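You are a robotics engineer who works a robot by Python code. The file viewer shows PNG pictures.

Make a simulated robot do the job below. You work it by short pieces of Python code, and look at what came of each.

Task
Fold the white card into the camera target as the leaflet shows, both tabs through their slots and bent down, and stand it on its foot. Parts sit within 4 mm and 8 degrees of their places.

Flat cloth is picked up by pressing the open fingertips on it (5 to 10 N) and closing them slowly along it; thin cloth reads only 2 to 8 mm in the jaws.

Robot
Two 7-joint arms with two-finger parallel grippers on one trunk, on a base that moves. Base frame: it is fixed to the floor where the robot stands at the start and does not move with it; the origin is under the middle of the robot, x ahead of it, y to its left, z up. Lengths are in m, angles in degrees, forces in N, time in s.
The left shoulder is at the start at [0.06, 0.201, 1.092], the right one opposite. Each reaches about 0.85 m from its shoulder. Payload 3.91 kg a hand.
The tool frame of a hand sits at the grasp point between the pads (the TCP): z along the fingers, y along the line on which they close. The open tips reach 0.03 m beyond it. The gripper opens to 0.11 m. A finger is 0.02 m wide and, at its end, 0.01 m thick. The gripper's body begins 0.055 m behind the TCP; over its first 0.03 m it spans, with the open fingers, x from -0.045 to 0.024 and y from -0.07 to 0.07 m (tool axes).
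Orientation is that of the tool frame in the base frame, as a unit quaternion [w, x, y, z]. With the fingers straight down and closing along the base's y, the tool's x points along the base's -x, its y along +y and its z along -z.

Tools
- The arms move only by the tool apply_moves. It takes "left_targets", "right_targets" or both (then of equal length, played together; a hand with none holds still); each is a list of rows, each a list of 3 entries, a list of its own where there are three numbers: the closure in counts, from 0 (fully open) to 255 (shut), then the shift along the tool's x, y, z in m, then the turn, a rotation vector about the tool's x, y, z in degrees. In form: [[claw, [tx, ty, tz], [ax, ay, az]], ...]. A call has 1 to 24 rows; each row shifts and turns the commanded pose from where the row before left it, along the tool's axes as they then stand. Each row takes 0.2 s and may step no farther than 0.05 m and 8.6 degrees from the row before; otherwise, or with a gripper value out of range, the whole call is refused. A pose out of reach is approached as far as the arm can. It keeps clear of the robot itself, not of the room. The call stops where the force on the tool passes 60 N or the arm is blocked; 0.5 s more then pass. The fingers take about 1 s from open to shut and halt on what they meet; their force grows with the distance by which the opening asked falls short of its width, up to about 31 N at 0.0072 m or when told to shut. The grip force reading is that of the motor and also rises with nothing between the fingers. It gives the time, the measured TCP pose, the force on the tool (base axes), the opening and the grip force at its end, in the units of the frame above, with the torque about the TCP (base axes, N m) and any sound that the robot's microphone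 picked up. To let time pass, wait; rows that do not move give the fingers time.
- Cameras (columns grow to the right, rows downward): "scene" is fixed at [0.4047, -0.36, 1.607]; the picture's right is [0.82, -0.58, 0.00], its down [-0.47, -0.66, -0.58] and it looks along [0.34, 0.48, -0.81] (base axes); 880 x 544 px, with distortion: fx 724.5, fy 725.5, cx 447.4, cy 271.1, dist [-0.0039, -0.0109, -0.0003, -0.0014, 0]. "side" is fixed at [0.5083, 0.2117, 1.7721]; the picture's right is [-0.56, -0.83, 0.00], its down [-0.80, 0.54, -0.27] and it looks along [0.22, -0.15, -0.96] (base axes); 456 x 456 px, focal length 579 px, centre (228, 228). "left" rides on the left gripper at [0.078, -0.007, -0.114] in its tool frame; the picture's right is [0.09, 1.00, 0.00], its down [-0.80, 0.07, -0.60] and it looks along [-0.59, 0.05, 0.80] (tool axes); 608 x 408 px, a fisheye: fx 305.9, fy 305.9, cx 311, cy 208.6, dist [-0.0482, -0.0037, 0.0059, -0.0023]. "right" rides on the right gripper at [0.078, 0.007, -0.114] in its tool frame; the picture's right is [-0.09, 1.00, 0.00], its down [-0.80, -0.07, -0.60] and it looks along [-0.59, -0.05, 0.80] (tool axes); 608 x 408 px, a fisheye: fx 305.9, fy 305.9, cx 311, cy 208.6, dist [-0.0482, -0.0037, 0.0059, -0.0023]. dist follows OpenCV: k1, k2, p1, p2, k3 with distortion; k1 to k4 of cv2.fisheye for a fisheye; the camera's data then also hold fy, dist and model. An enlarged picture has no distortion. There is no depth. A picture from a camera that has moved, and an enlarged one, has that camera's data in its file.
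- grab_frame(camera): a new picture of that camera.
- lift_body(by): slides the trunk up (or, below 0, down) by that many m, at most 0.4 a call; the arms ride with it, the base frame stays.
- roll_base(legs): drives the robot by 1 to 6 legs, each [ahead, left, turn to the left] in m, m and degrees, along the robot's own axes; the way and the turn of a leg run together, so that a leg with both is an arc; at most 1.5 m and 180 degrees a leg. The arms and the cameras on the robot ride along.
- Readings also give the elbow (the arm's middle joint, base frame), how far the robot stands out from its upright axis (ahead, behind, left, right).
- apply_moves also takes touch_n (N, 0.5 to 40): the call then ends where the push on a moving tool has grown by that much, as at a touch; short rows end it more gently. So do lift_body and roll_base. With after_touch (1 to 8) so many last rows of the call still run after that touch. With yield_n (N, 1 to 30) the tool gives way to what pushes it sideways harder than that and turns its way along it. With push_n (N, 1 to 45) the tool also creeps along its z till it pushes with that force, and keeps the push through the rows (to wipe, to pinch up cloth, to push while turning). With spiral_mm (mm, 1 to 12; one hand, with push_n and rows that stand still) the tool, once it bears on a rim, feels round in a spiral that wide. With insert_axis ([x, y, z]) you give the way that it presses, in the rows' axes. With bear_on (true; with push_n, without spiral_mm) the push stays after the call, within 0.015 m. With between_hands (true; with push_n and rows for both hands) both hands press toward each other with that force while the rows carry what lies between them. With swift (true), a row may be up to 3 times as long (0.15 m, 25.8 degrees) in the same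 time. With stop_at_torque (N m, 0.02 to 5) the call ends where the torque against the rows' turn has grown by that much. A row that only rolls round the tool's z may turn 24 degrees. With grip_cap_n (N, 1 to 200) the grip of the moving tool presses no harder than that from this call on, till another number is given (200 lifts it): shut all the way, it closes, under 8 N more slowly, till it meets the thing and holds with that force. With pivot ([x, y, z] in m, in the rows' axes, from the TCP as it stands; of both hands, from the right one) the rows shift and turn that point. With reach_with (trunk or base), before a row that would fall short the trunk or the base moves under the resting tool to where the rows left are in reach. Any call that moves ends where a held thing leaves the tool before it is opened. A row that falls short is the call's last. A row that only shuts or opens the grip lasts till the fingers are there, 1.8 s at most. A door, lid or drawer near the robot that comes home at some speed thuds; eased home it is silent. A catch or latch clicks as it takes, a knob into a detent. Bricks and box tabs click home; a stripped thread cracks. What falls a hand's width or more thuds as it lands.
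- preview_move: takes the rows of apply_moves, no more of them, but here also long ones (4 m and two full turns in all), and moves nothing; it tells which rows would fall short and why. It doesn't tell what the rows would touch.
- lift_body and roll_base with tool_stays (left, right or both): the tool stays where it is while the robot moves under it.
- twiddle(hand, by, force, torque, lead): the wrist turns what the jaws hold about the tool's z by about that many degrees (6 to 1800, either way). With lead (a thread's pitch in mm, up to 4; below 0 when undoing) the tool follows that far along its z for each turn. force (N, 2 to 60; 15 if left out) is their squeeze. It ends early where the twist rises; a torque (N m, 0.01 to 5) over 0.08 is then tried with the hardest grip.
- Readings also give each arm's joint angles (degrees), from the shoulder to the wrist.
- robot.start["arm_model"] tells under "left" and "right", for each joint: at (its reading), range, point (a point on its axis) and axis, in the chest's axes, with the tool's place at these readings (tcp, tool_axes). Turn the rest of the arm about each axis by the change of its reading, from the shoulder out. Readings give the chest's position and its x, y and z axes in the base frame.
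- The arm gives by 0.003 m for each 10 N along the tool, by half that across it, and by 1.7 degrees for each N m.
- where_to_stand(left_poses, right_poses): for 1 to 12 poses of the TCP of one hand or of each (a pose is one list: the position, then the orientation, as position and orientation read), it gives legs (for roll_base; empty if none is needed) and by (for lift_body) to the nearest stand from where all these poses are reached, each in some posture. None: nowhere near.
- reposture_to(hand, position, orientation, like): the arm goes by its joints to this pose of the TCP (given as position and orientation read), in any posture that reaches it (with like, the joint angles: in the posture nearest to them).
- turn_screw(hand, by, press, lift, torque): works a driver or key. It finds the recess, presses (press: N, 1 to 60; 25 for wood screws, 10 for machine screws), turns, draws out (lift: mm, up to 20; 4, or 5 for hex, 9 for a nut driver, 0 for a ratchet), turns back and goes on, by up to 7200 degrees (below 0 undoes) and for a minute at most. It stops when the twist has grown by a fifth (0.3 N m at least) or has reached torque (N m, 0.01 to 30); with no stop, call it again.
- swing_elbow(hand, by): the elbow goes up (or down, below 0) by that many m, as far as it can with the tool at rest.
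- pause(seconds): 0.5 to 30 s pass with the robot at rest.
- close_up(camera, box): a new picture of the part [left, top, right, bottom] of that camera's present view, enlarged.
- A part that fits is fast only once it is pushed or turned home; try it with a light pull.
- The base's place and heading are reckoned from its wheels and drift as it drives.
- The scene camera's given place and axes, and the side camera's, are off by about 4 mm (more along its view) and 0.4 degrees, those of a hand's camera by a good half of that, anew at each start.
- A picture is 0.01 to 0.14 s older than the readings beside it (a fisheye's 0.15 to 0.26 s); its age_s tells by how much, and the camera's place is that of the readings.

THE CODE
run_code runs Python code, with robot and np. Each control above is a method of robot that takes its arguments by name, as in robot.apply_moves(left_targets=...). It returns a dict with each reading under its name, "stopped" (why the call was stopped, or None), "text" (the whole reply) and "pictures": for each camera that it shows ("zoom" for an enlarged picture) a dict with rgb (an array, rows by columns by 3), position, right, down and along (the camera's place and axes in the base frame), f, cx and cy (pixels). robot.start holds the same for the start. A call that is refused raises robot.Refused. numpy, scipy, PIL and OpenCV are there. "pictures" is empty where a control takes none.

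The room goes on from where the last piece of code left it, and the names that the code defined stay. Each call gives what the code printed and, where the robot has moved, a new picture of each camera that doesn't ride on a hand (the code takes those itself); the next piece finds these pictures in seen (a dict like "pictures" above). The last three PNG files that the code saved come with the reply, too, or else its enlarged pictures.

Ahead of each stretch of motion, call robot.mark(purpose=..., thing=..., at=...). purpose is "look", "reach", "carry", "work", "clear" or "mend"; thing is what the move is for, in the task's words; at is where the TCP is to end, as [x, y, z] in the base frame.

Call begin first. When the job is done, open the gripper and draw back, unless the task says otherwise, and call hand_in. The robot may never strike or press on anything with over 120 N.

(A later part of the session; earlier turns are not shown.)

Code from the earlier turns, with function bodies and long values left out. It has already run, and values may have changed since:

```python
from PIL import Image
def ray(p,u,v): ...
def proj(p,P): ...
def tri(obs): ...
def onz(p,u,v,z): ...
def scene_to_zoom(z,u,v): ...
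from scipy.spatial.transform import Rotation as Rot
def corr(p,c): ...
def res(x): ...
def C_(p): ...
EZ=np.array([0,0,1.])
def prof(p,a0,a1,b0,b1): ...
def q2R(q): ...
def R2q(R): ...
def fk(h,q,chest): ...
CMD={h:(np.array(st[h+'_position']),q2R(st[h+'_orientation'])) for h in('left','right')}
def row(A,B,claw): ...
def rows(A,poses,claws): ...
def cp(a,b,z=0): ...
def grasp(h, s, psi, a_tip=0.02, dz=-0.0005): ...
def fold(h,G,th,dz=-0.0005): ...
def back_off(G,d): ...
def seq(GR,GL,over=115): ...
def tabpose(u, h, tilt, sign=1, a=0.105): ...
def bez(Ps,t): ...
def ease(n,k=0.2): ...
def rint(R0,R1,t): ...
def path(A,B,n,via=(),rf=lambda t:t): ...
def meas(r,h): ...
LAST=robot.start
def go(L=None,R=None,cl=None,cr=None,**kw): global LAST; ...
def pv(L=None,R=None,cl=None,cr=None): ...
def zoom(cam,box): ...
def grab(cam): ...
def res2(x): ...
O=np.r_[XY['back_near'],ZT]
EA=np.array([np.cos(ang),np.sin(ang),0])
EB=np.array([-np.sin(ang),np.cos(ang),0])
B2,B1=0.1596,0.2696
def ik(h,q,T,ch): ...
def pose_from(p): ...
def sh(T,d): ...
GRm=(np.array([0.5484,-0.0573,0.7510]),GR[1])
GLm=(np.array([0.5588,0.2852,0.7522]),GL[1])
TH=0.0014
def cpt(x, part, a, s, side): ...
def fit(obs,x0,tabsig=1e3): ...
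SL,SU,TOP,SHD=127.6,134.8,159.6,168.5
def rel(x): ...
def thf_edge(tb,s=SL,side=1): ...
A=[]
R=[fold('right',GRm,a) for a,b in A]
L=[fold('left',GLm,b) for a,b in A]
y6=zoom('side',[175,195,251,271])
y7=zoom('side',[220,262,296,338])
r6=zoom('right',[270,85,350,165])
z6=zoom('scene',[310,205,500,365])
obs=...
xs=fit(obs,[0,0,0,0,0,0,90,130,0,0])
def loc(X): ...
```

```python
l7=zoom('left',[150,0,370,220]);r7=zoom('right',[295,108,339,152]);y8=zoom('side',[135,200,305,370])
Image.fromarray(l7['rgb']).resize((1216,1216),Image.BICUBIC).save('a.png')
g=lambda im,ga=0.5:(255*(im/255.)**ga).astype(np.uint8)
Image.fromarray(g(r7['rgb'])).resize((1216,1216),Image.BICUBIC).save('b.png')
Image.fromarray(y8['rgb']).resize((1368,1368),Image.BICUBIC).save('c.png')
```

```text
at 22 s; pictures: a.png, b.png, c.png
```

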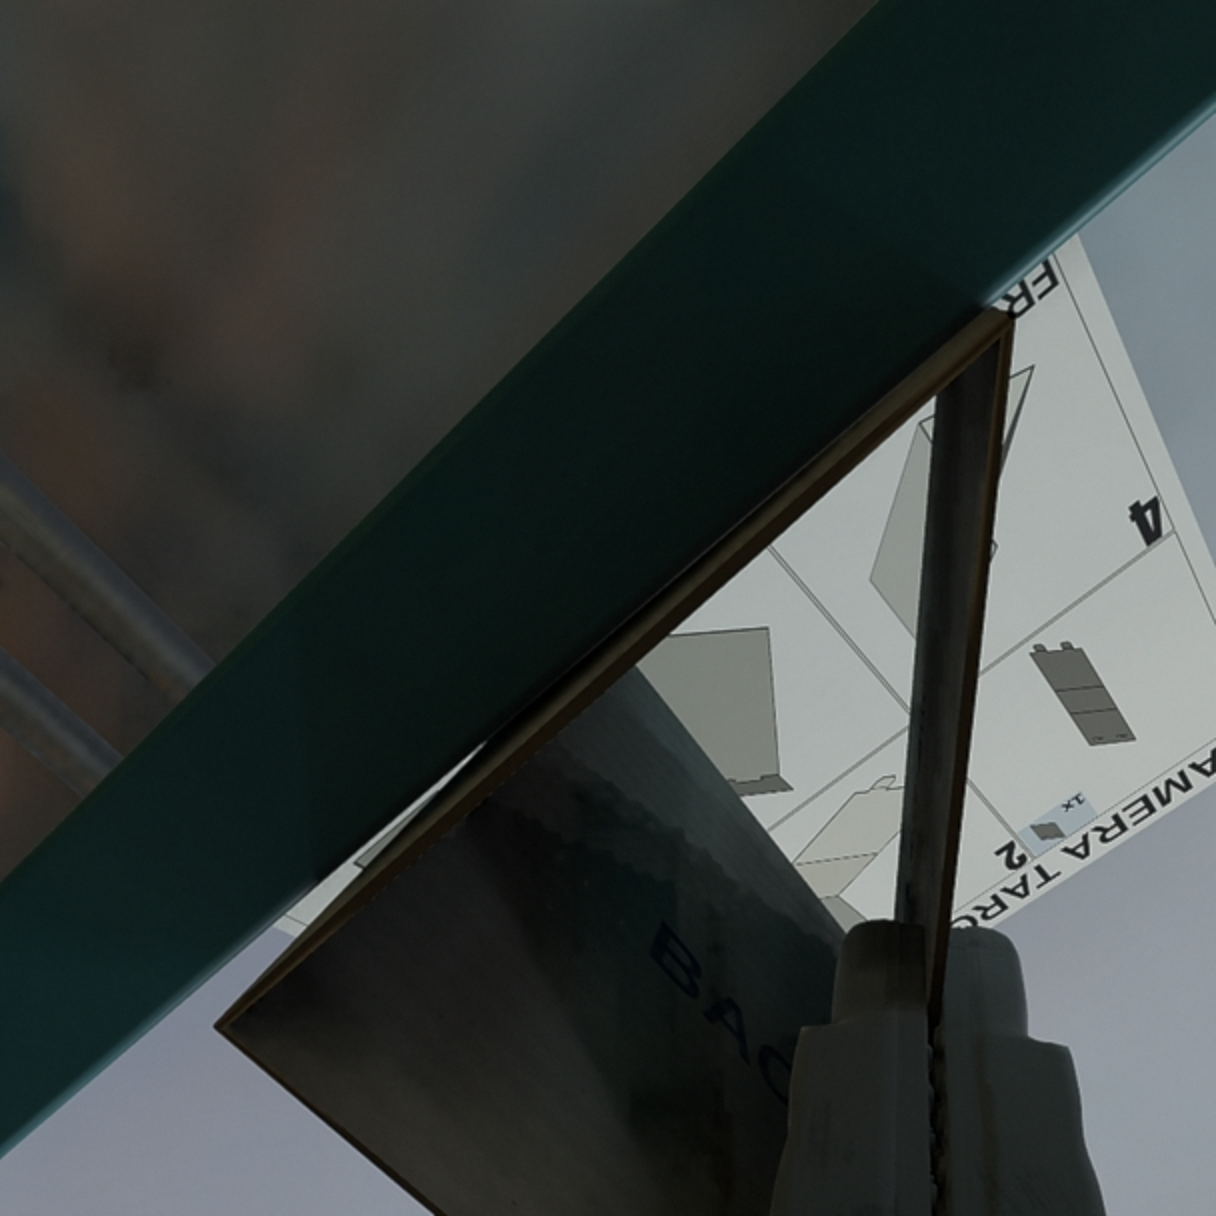

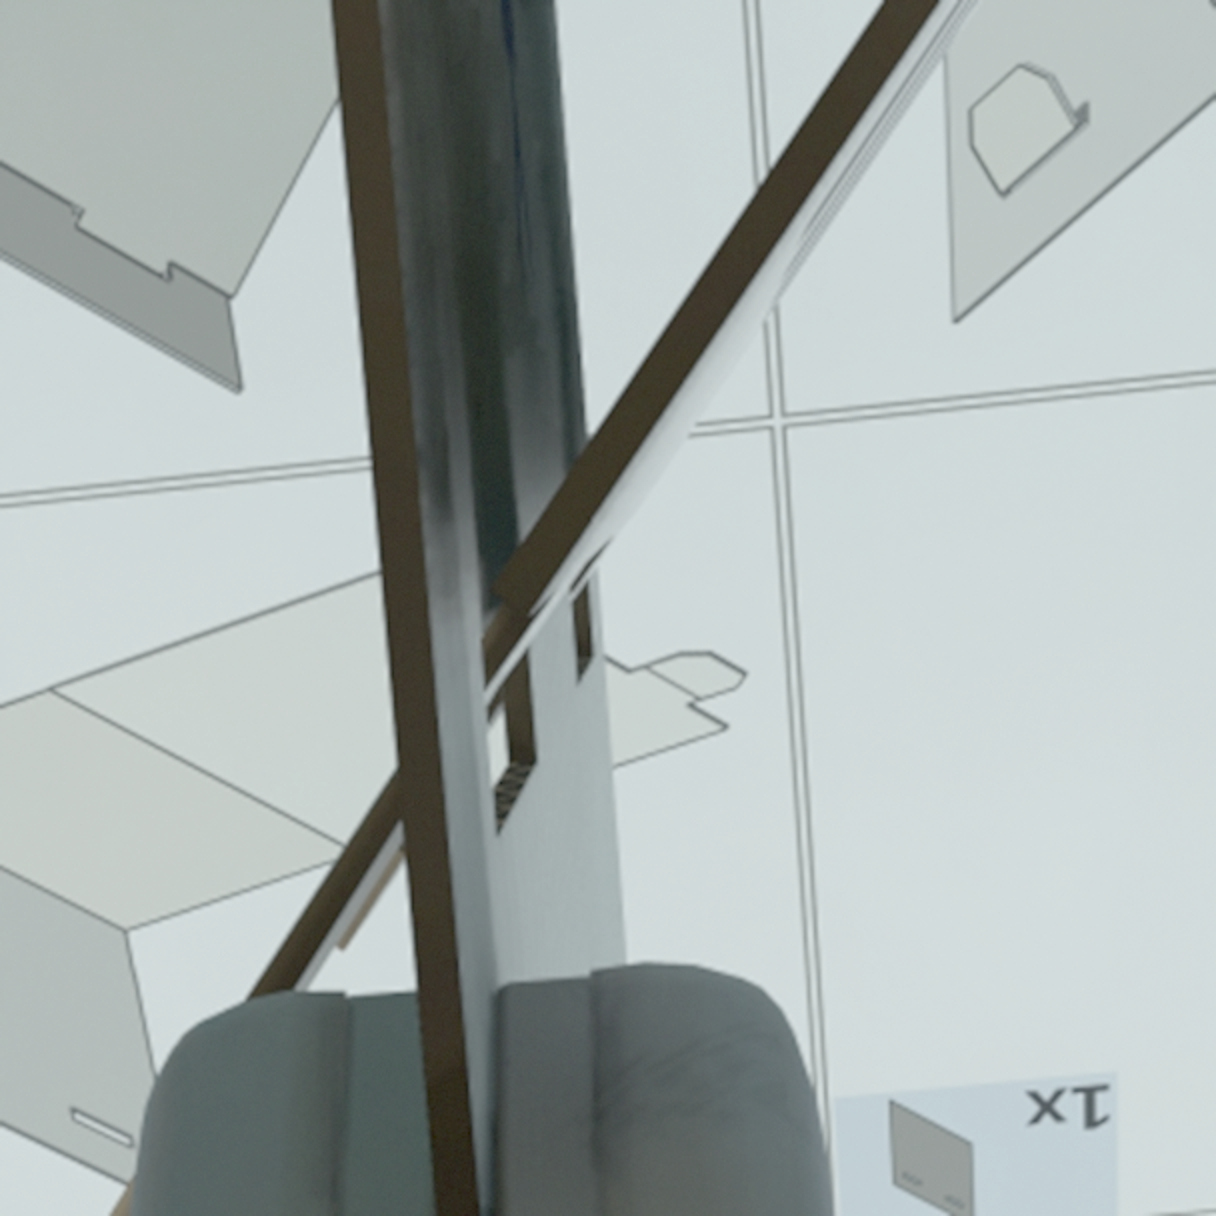

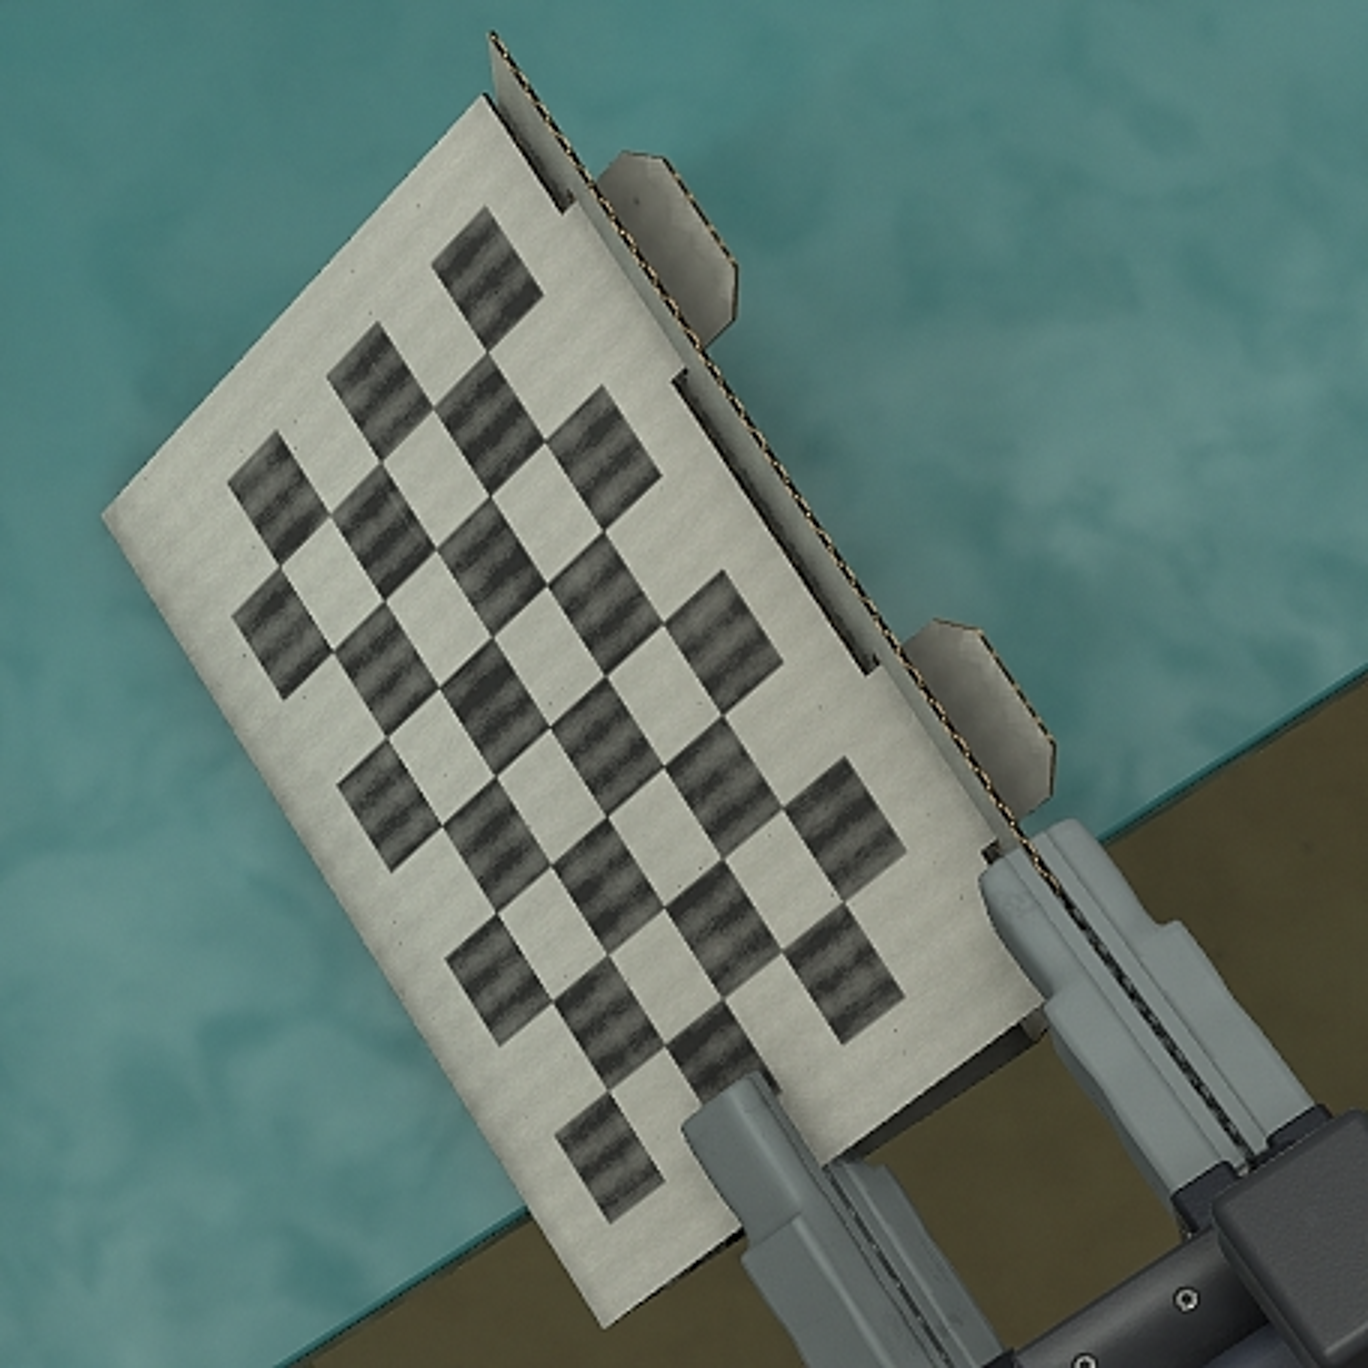

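```python
R0=CMD['right']
T=sh(R0,[0,0.0011,-0.0020])
robot.mark(purpose='work',thing='white card: press the tabs home in their slots',at=[float(x) for x in T[0]])
r=go(None,path(R0,T,3),None,255)
r8=zoom('right',[295,108,339,152]);l8=zoom('left',[150,0,370,220])
Image.fromarray(np.hstack([g(r7['rgb']),g(r8['rgb'])])).save('a.png')
Image.fromarray(np.hstack([l7['rgb'],l8['rgb']])).save('b.png')
```

```text
t 22.8 stopped None {"right joints allow a turn about the tool's z of": [270.0, -170.0]}
left [0.5563 0.1634 0.8074] err mm [ 0.9  1.2 -0.1] deg [-0.03  0.01  0.39] F [2.4, 2.7, 0.6] T [0.0, 0.04, 0.2] open 0.0005 31.4
right [0.554  0.1002 0.9108] err mm [ 1.2 -1.6  3.3] deg [ 0.42 -0.31 -0.21] F [-3.7, -6.6, 9.6] T [0.15, 0.13, 0.0] open 0.0004 31.0
at 23 s; pictures: scene, side, a.png, b.png
```

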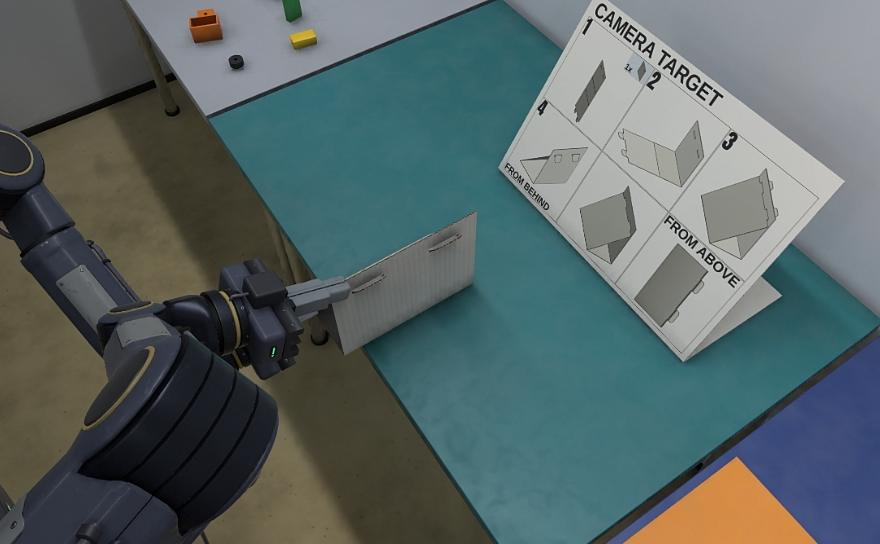

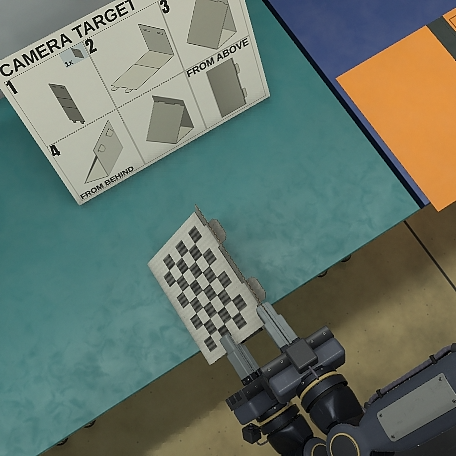

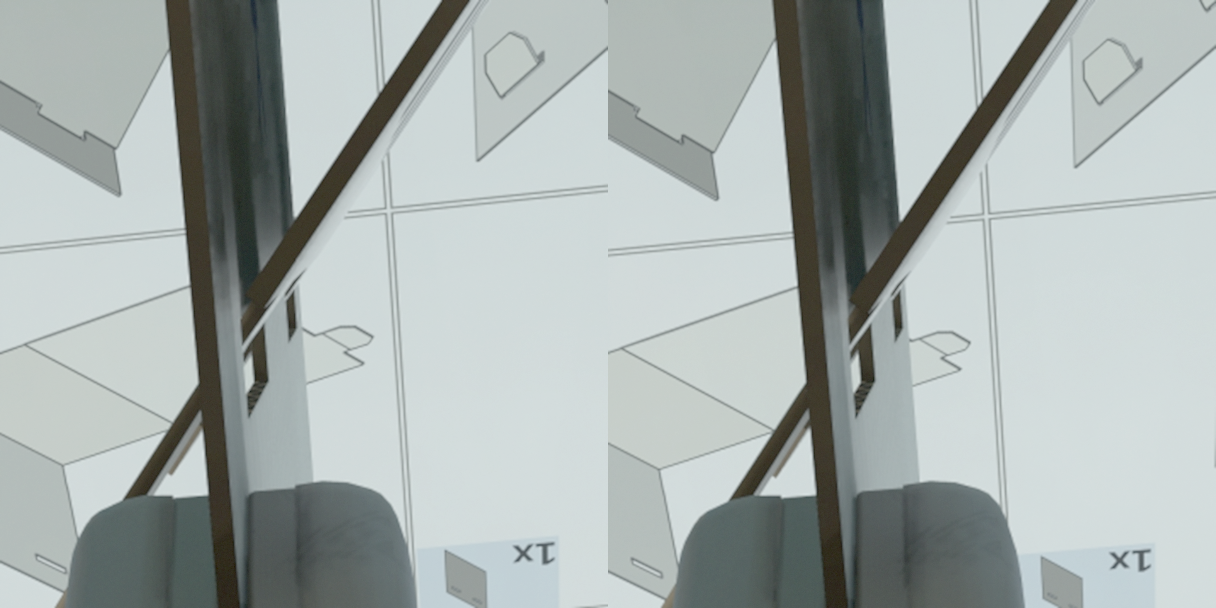

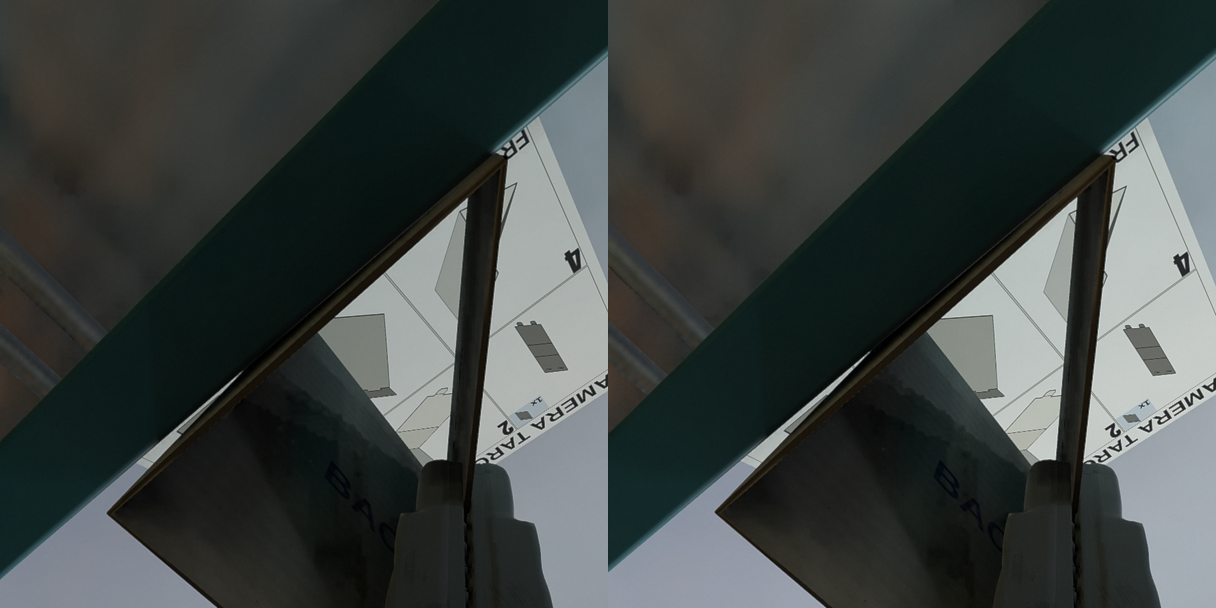

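```python
T=sh(CMD['right'],[-0.0004,0.0021,-0.0030])
r=go(None,path(CMD['right'],T,6),None,255,touch_n=9)
r9=zoom('right',[295,108,339,152]);l9=zoom('left',[150,0,370,220])
Image.fromarray(np.hstack([g(r8['rgb']),g(r9['rgb'])])).save('a.png')
Image.fromarray(np.hstack([l8['rgb'],l9['rgb']])).save('b.png')
```

```text
t 24.2 stopped None {"right joints allow a turn about the tool's z of": [270.0, -170.0]}
left [0.5561 0.164  0.8057] err mm [ 0.7  1.8 -1.8] deg [ 0.14 -0.17  0.15] F [2.5, 3.5, -0.7] T [0.12, -0.13, 0.14] open 0.0005 31.1
right [0.5531 0.1006 0.9076] err mm [ 0.7 -3.3  3.1] deg [ 0.39 -0.47 -0.37] F [-3.0, -6.0, 11.9] T [0.07, -0.02, -0.03] open 0.0004 30.8
at 24 s; pictures: scene, side, a.png, b.png
```

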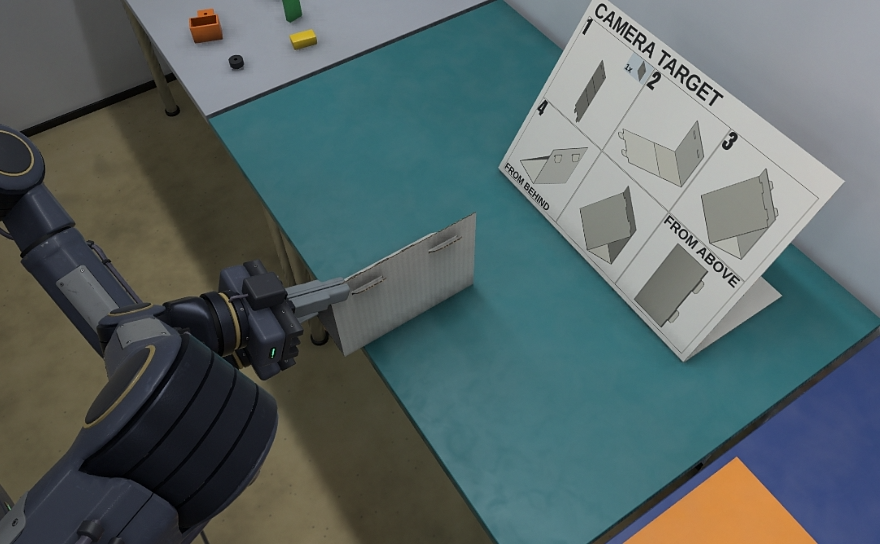

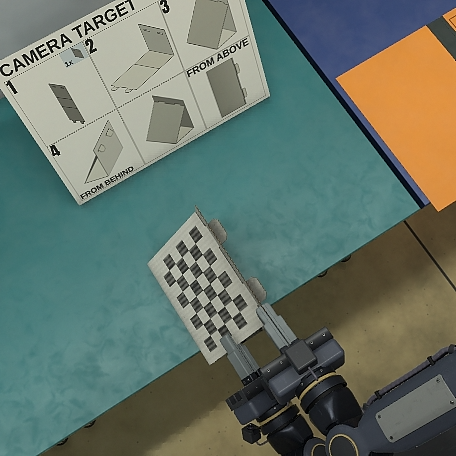

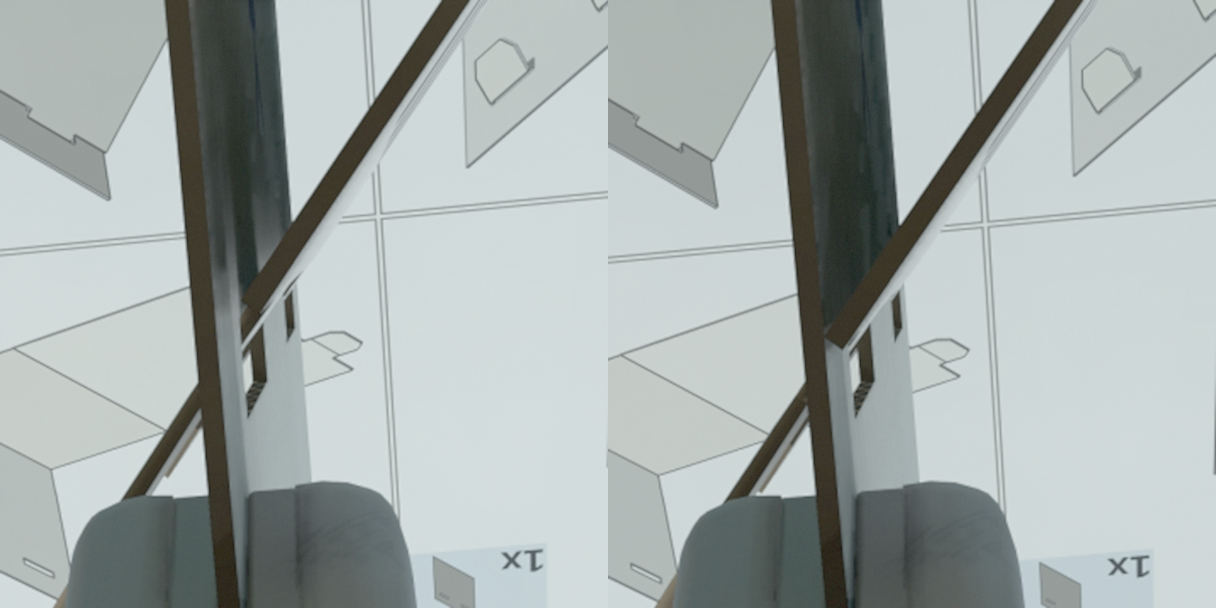

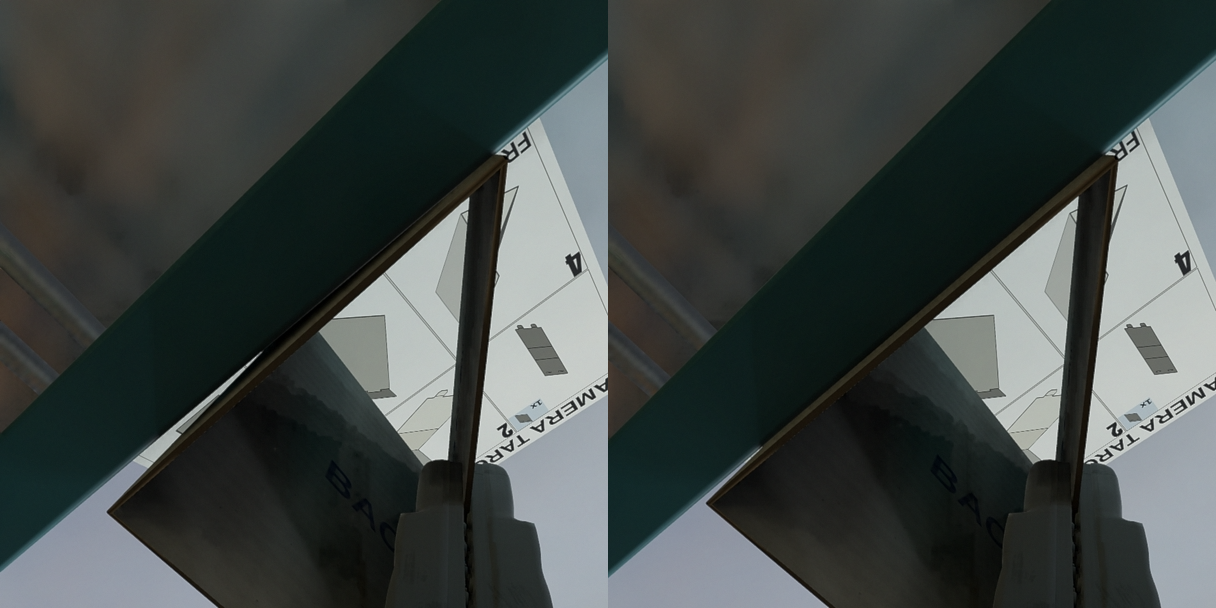

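```python
from scipy.spatial import cKDTree
def boxpts(x0,x1,y0,y1,z0,z1,d=0.006):
    G=np.meshgrid(*[np.linspace(a,b,max(2,int(abs(b-a)/d)+1)) for a,b in((x0,x1),(y0,y1),(z0,z1))]);return np.c_[G[0].ravel(),G[1].ravel(),G[2].ravel()]
def handpts(claw):
    o=0.055*(1-claw/255)
    return np.vstack([boxpts(-.011,.011,s*o,s*(o+.01),0.005,.03) for s in(1,-1)]+[boxpts(-.012,.012,s*o,s*(o+.017),-.055,.005) for s in(1,-1)]+[boxpts(-.03,.024,-.07,.07,-.11,-.055),boxpts(-.06,-.02,-.025,.025,-.12,-.07),boxpts(-.04,.04,-.04,.04,-.2,-.11),boxpts(.068,.105,-.022,.022,-.145,-.105)])
def cardpts(x):
    o=[]
    for a in np.linspace(0,210,36):
        o+=[cpt(x,'b',a,s,0) for s in np.linspace(0,TOP,28)]+[cpt(x,'f',a,s,0) for s in np.linspace(0,199.5 if(30<=a<=70 or 140<=a<=180) else SHD,34)]
    return np.array(o)
def tabpose(u,h,tilt=5,a=0.1055):
    t=np.radians(tilt);z=-np.cos(t)*EZ+np.sin(t)*EB;n=np.cos(t)*EB+np.sin(t)*EZ
    e=cp(a,B2-u/1000,h/1000-TH/2)
    return e-0.01*n-0.03*z,np.c_[n,np.cross(z,n),z]
ct=cKDTree(cardpts([0.5,0.5,0,0,0,0,90,130,0,0]))
Rm=meas(LAST,'right');rt=cKDTree(Rm[0]+handpts(255)@Rm[1].T)
A0=(meas(LAST,'left')[0],CMD['left'][1])
A1=sh(A0,-0.036*EA+0.014*A0[1][:,0])
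L=[sh(A0,(A1[0]-A0[0])*t) for t in(0.15,0.5,1.0)];cl=[218]*3
T=tabpose(8,166)
n=19;tt=np.cumsum(np.minimum(1,(n-np.arange(n)-.5)/n/0.25+0.08));tt/=tt[-1]
via=[A1[0]+[-0.05,0.07,0.0],A1[0]+[-0.02,0.13,0.19],T[0]+[-0.01,0.02,0.075]]
L+=[(bez([A1[0],*via,T[0]],t),rint(A1[1],T[1],np.clip((t-0.14)/0.83,0,1))) for t in tt]
cl+=[int(218+(18-218)*np.clip((t-0.3)/0.45,0,1)) for t in tt]
for Pp,c in zip(L,cl):
    X=Pp[0]+handpts(c)@Pp[1].T
    print(Pp[0],c,'card',round(ct.query(X)[0].min()*1000),'right hand',round(rt.query(X)[0].min()*1000))
sv=CMD['left'];CMD['left']=A0
pv(L,None,cl,None)
pv(L+[tabpose(20,135),tabpose(6,108)],None,cl+[18,18],None)
CMD['left']=sv
```

```text
[0.5507 0.1655 0.8041] 218 card 7 right hand 8
[0.5382 0.169  0.8003] 218 card 7 right hand 4
[0.5204 0.174  0.795 ] 218 card 14 right hand 9
[0.5103 0.1901 0.7987] 218 card 23 right hand 17
[0.5037 0.2046 0.8086] 218 card 32 right hand 22
[0.5007 0.2166 0.8233] 218 card 45 right hand 35
[0.5012 0.2254 0.8413] 218 card 57 right hand 30
[0.5052 0.2303 0.8615] 218 card 67 right hand 16
[0.5125 0.2312 0.8825] 194 card 72 right hand 5
[0.5228 0.2278 0.9033] 168 card 74 right hand 4
[0.5357 0.2203 0.923 ] 142 card 74 right hand 2
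[0.5508 0.2088 0.9407] 116 card 72 right hand 2
[0.5675 0.194  0.9557] 89 card 63 right hand 2
[0.5852 0.1764 0.9673] 63 card 47 right hand 8
[0.6032 0.1569 0.9751] 37 card 34 right hand 15
[0.6206 0.1367 0.9787] 18 card 25 right hand 19
[0.6365 0.117  0.9776] 18 card 23 right hand 24
[0.6499 0.0994 0.9719] 18 card 22 right hand 26
[0.6583 0.0877 0.9637] 18 card 20 right hand 26
[0.6627 0.0812 0.9555] 18 card 16 right hand 25
[0.6645 0.0782 0.9492] 18 card 12 right hand 22
[0.665  0.0772 0.946 ] 18 card 10 right hand 22
[(np.float64(0.0276), np.float64(7.25))] every row is in reach
[(np.float64(0.0332), np.float64(7.25))] every row is in reach
at 24 s; pictures: scene, side
```

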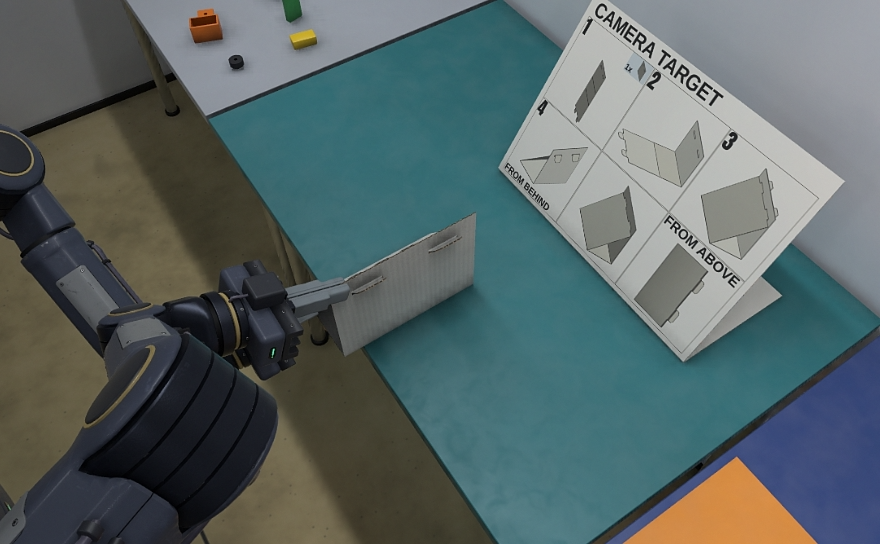

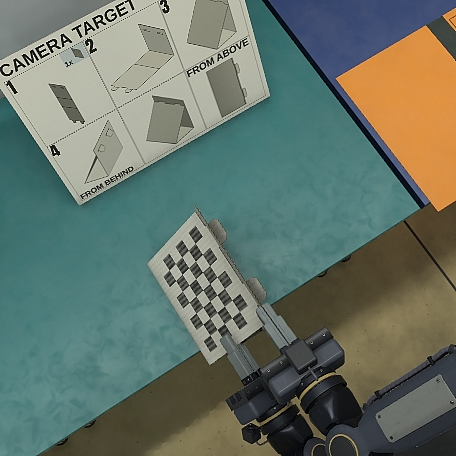

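```python
xd=A0[1][:,0]
L=[sh(A0,-a*EA+b*xd) for a,b in((0.004,0.005),(0.017,0.014),(0.036,0.021))];cl=[218]*3
A1=L[-1]
via=[A1[0]+[-0.05,0.09,0.0],A1[0]+[0.05,0.19,0.24],T[0]+[0.0,0.03,0.085]]
L+=[(bez([A1[0],*via,T[0]],t),rint(A1[1],T[1],np.clip((t-0.14)/0.83,0,1))) for t in tt]
cl+=[int(218+(18-218)*np.clip((t-0.3)/0.45,0,1)) for t in tt]
for Pp,c in zip(L,cl):
    X=Pp[0]+handpts(c)@Pp[1].T
    print(Pp[0],c,'card',round(ct.query(X)[0].min()*1000),'right hand',round(rt.query(X)[0].min()*1000))
sv=CMD['left'];CMD['left']=A0
pv(L+[tabpose(20,135),tabpose(6,108)],None,cl+[18,18],None)
CMD['left']=sv
```

```text
[0.5522 0.1673 0.8019] 218 card 7 right hand 10
[0.5394 0.1735 0.795 ] 218 card 7 right hand 9
[0.5205 0.1785 0.7896] 218 card 14 right hand 16
[0.5117 0.1996 0.7942] 218 card 22 right hand 26
[0.5084 0.2194 0.8066] 218 card 34 right hand 37
[0.5099 0.2367 0.8245] 218 card 52 right hand 52
[0.5154 0.2501 0.8463] 218 card 70 right hand 41
[0.5242 0.259  0.8702] 218 card 87 right hand 33
[0.5357 0.2627 0.8946] 194 card 98 right hand 37
[0.5492 0.2609 0.9182] 168 card 105 right hand 34
[0.5641 0.2537 0.9399] 142 card 108 right hand 31
[0.5798 0.2413 0.9587] 116 card 107 right hand 23
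[0.5956 0.2242 0.9737] 89 card 95 right hand 30
[0.611  0.2032 0.9844] 63 card 78 right hand 44
[0.6255 0.1795 0.9904] 37 card 61 right hand 47
[0.6384 0.1544 0.9913] 18 card 46 right hand 43
[0.6493 0.1296 0.9872] 18 card 35 right hand 38
[0.6577 0.1069 0.978 ] 18 card 28 right hand 35
[0.6624 0.0916 0.967 ] 18 card 23 right hand 31
[0.6644 0.0828 0.957 ] 18 card 17 right hand 27
[0.6649 0.0787 0.9497] 18 card 12 right hand 23
[0.665  0.0772 0.946 ] 18 card 10 right hand 22
[(np.float64(0.0332), np.float64(7.25))] every row is in reach
at 24 s; pictures: scene, side
```

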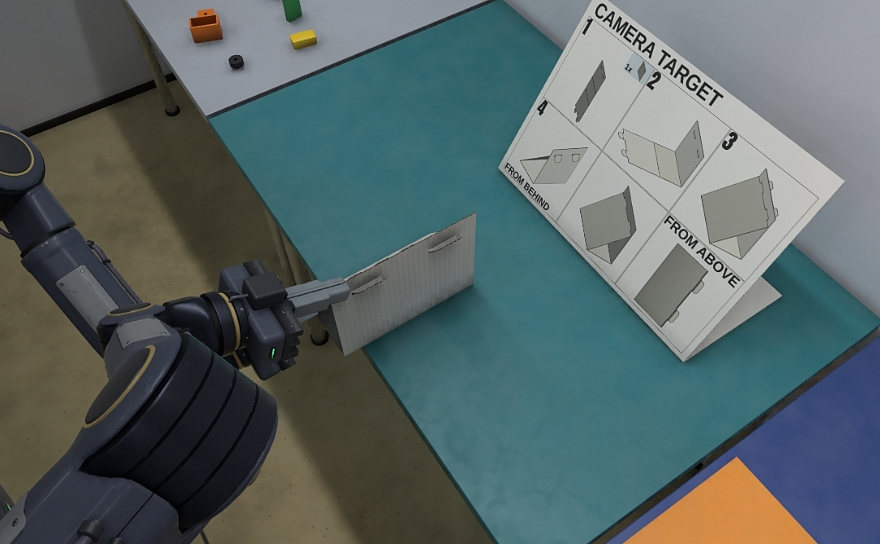

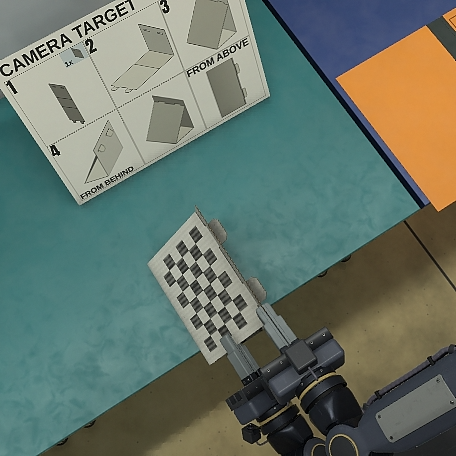

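```python
robot.mark(purpose='clear',thing='white card: face',at=[float(x) for x in A1[0]])
TR=sh(CMD['right'],[-0.0003,-0.0018,0.0016])
r=go([CMD['left']]*2,[TR,TR],[255,218],255)
if not r['stopped'] and r['left_opening']>0.012:
    CMD['left']=(0.5*(meas(r,'left')[0]+CMD['left'][0]),CMD['left'][1])
    d=CMD['left'][0]-A0[0]
    L2=[sh(p,d*max(0,1-i/6)) for i,p in enumerate(L)]
    robot.mark(purpose='reach',thing='both tabs',at=[float(x) for x in T[0]])
    r=go(L2,None,cl,None)
r10=zoom('right',[255,85,345,175])
z7=zoom('scene',[310,185,500,365])
Image.fromarray(g(r10['rgb'],0.7)).save('a.png');Image.fromarray(z7['rgb']).resize((1760,1084),Image.BICUBIC).save('b.png')
Image.fromarray(grab('left')['rgb']).save('c.png')
```

```text
t 25.3 stopped None {"left joints allow a turn about the tool's z of": [120.0, -290.0], "right joints allow a turn about the tool's z of": [270.0, -170.0]}
left [0.5555 0.1614 0.8068] err mm [ 0.1 -0.8 -0.7] deg [ 0.07 -0.03 -0.23] F [-1.2, -0.2, -0.2] T [0.0, 0.0, 0.01] open 0.0163 0.0
right [0.5532 0.1005 0.9076] err mm [ 1.1 -1.6  1.5] deg [ 0.29 -0.37 -0.02] F [-0.4, -1.8, 6.3] T [0.09, -0.1, -0.01] open 0.0004 30.7
t 30.1 stopped None {"left joints allow a turn about the tool's z of": [100.0, -260.0]}
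left [0.6662 0.0788 0.9458] err mm [ 1.2  1.6 -0.2] deg [ 0.11 -0.   -0.19] F [0.2, 0.1, 0.7] T [0.0, -0.02, 0.01] open 0.1022 0.0
right [0.5533 0.1006 0.9074] err mm [ 1.2 -1.5  1.3] deg [ 0.38 -0.47  0.04] F [-0.6, 0.6, 5.5] T [0.11, -0.17, 0.04] open 0.0004 31.0
at 30 s; pictures: scene, side, a.png, b.png, c.png
```

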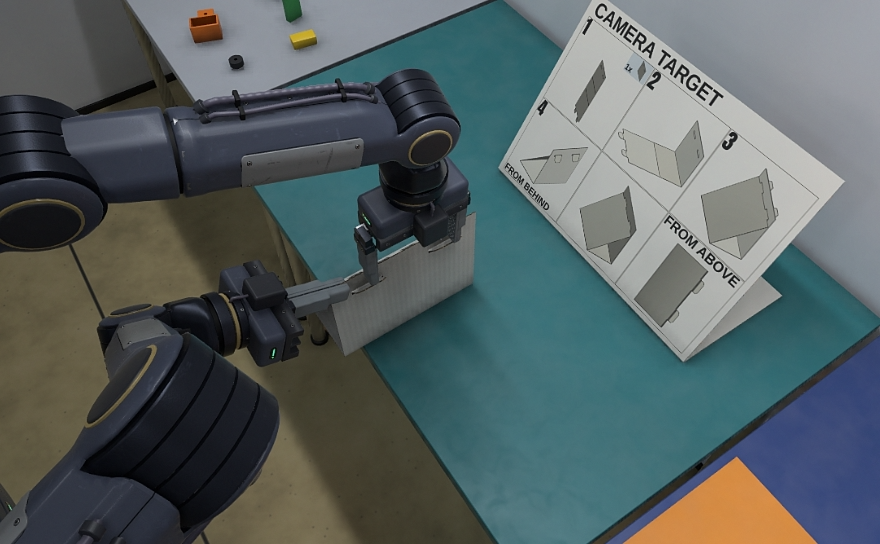

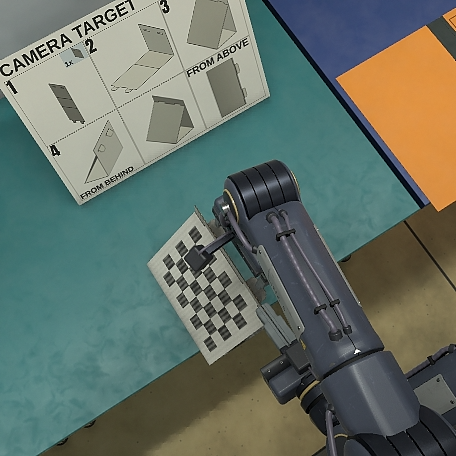

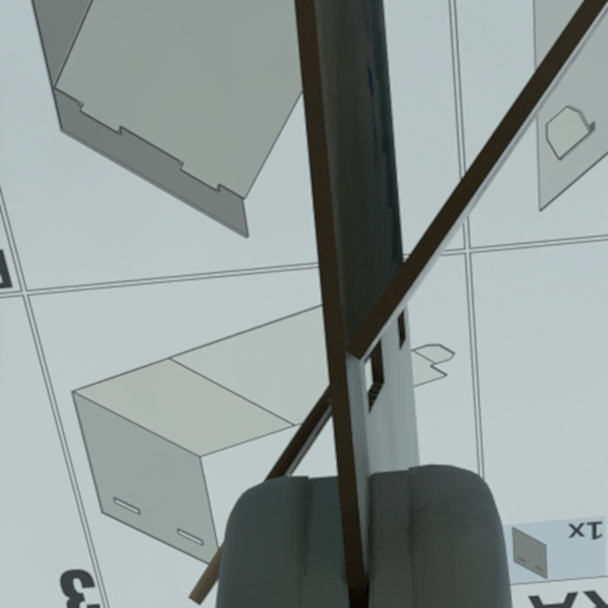

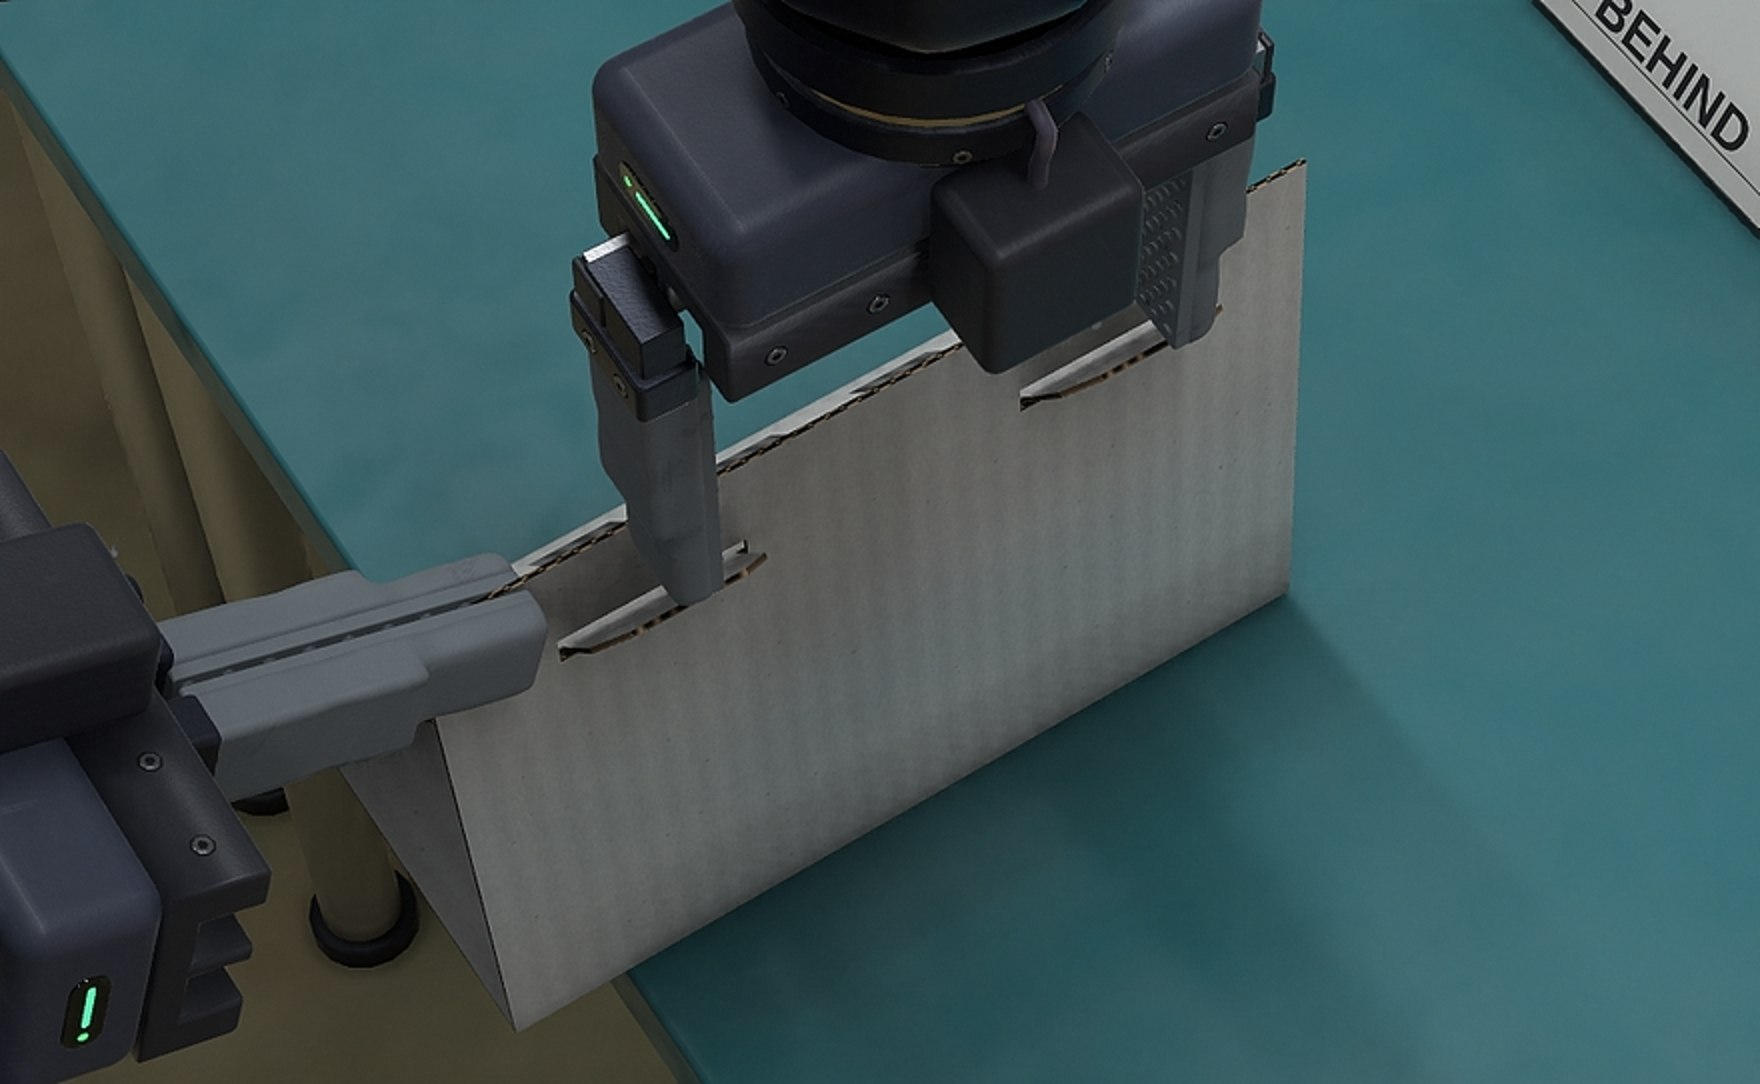

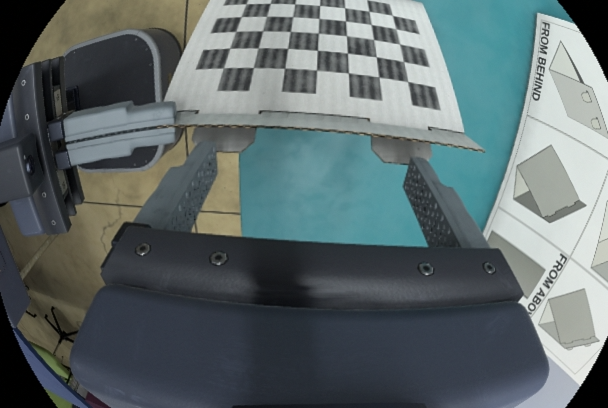

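```python
obs=[(z7,u/2,v/2,*m) for u,v,*m in [(1306,162,'b',210,TOP,-1),(1019,394,'b',138,SU,-1),(1020,411,'b',138,SL,-1),(746,538,'b',72,SU,-1),(557,643,'b',28,SU,-1),(561,662,'b',28,SL,-1),(1288,591,'b',210,0,-1),(517,1031,'b',0,0,-1),(1103,373,'t',147,24,-1),(743,567,'t',63,24,-1),(632,630,'t',37,24,-1)]]
obs+=[(r10,*m) for m in [(383,383,'b',72,SU,1),(370,411,'b',28,SU,1),(201,605,'t',37,24,-1),(189,595,'t',37,24,1),(349,350,'f',0,SHD,1),(358,358,'f',0,SHD,-1),(405,338,'b',182,SU,1)]]
xs=fit(obs,[0,0,0,0,0,0,90,130,0,0])
for a in(50,160): print('tip',loc(cpt(xs,'t',a,24,-1)).round(1),'crease',loc(cpt(xs,'t',a,0,0)).round(1),'top',loc(cpt(xs,'b',a,TOP,-1)).round(1))
def fing(r=None):
    m=meas(r or LAST,'left');o=(r or LAST)['left_opening']/2
    return [m[0]+m[1]@np.array([x,s*o,0.03]) for s in(1,-1) for x in(0.01,-0.01)]
for X in fing(): print(loc(X).round(1),(proj(C_(z7),X)[0]*2).round(0))
```

```text
x [  1.33   2.72  -0.38   0.18  -0.3    0.51  89.76 130.43  -1.07  -1.31] 
sd [0.34 0.65 0.63 0.26 0.08 0.09 0.1  0.08 0.49 1.69] cam [ 2.  -0.3 -0.3  0.   0.   0.   0.   0.   0. ] 
res [-0.  1.  0. -1.  0.  0.  1.  0.  1. -1.  1. -1. -1.  0. -1.  1. -1.  1.  2.  0.  0. -0.  1. -2. -1.  1. -1.  0. -1.  2. -3. -2.  4.  1.  0.  1.]
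tip [ 51.2  16.7 151.7] crease [ 51.2   2.  132.7] top [ 51.   -0.4 158.7]
tip [161.2  15.7 152.3] crease [161.2   1.  133.3] top [161.   -1.3 159.3]
[157.8   6.5 165.8] [1114.  282.]
[157.7  26.4 164. ] [1169.  353.]
[ 55.6   6.2 165.8] [676. 509.]
[ 55.5  26.1 164. ] [728. 585.]
at 30 s; pictures: none, as the robot has not moved
```

```python
Rz=Rot.from_rotvec([0,0,np.radians(0.65)]).as_matrix()
Cc=np.array([1.5,133.0])
def tp(du,dh):
    T=tabpose(Cc[0]+du,Cc[1]+dh,5,0.1062);return (T[0],Rz@T[1])
CMD['left']=(meas(LAST,'left')[0]-[0.0003,0.0005,0],CMD['left'][1])
E=[(5.5,29),(6,24),(7.5,20),(11,16.5),(14.5,12),(17,6),(18,0),(18,-6),(17,-12),(15.5,-18),(13,-23),(10.5,-25.5),(8.8,-26)]
robot.mark(purpose='work',thing='both tabs: bend them down',at=[float(x) for x in tp(*E[-1])[0]])
r=go([tp(*e) for e in E],None,18,None,touch_n=14)
for X in fing(): print(loc(X).round(1))
r11=zoom('right',[240,75,340,175])
z8=zoom('scene',[310,205,500,365])
Image.fromarray(g(r11['rgb'],0.7)).resize((1216,1216),Image.BICUBIC).save('a.png');Image.fromarray(z8['rgb']).save('b.png')
```

```text
t 33.3 stopped None {"left joints allow a turn about the tool's z of": [100.0, -260.0]}
left [0.6641 0.0736 0.8865] err mm [-1.5 -1.3 -0.5] deg [-0.05  0.14 -0.43] F [0.1, -0.2, -0.7] T [-0.02, -0.05, 0.02] open 0.1022 0.0
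right [0.5533 0.1009 0.9074] err mm [ 1.2 -1.2  1.3] deg [ 0.19 -0.63 -0.09] F [0.2, -0.7, 5.3] T [0.18, -0.09, 0.03] open 0.0004 31.2
[155.7  11.5 106.4]
[155.8  31.4 104.6]
[ 53.5  11.9 106.6]
[ 53.6  31.8 104.9]
at 33 s; pictures: scene, side, a.png, b.png
```

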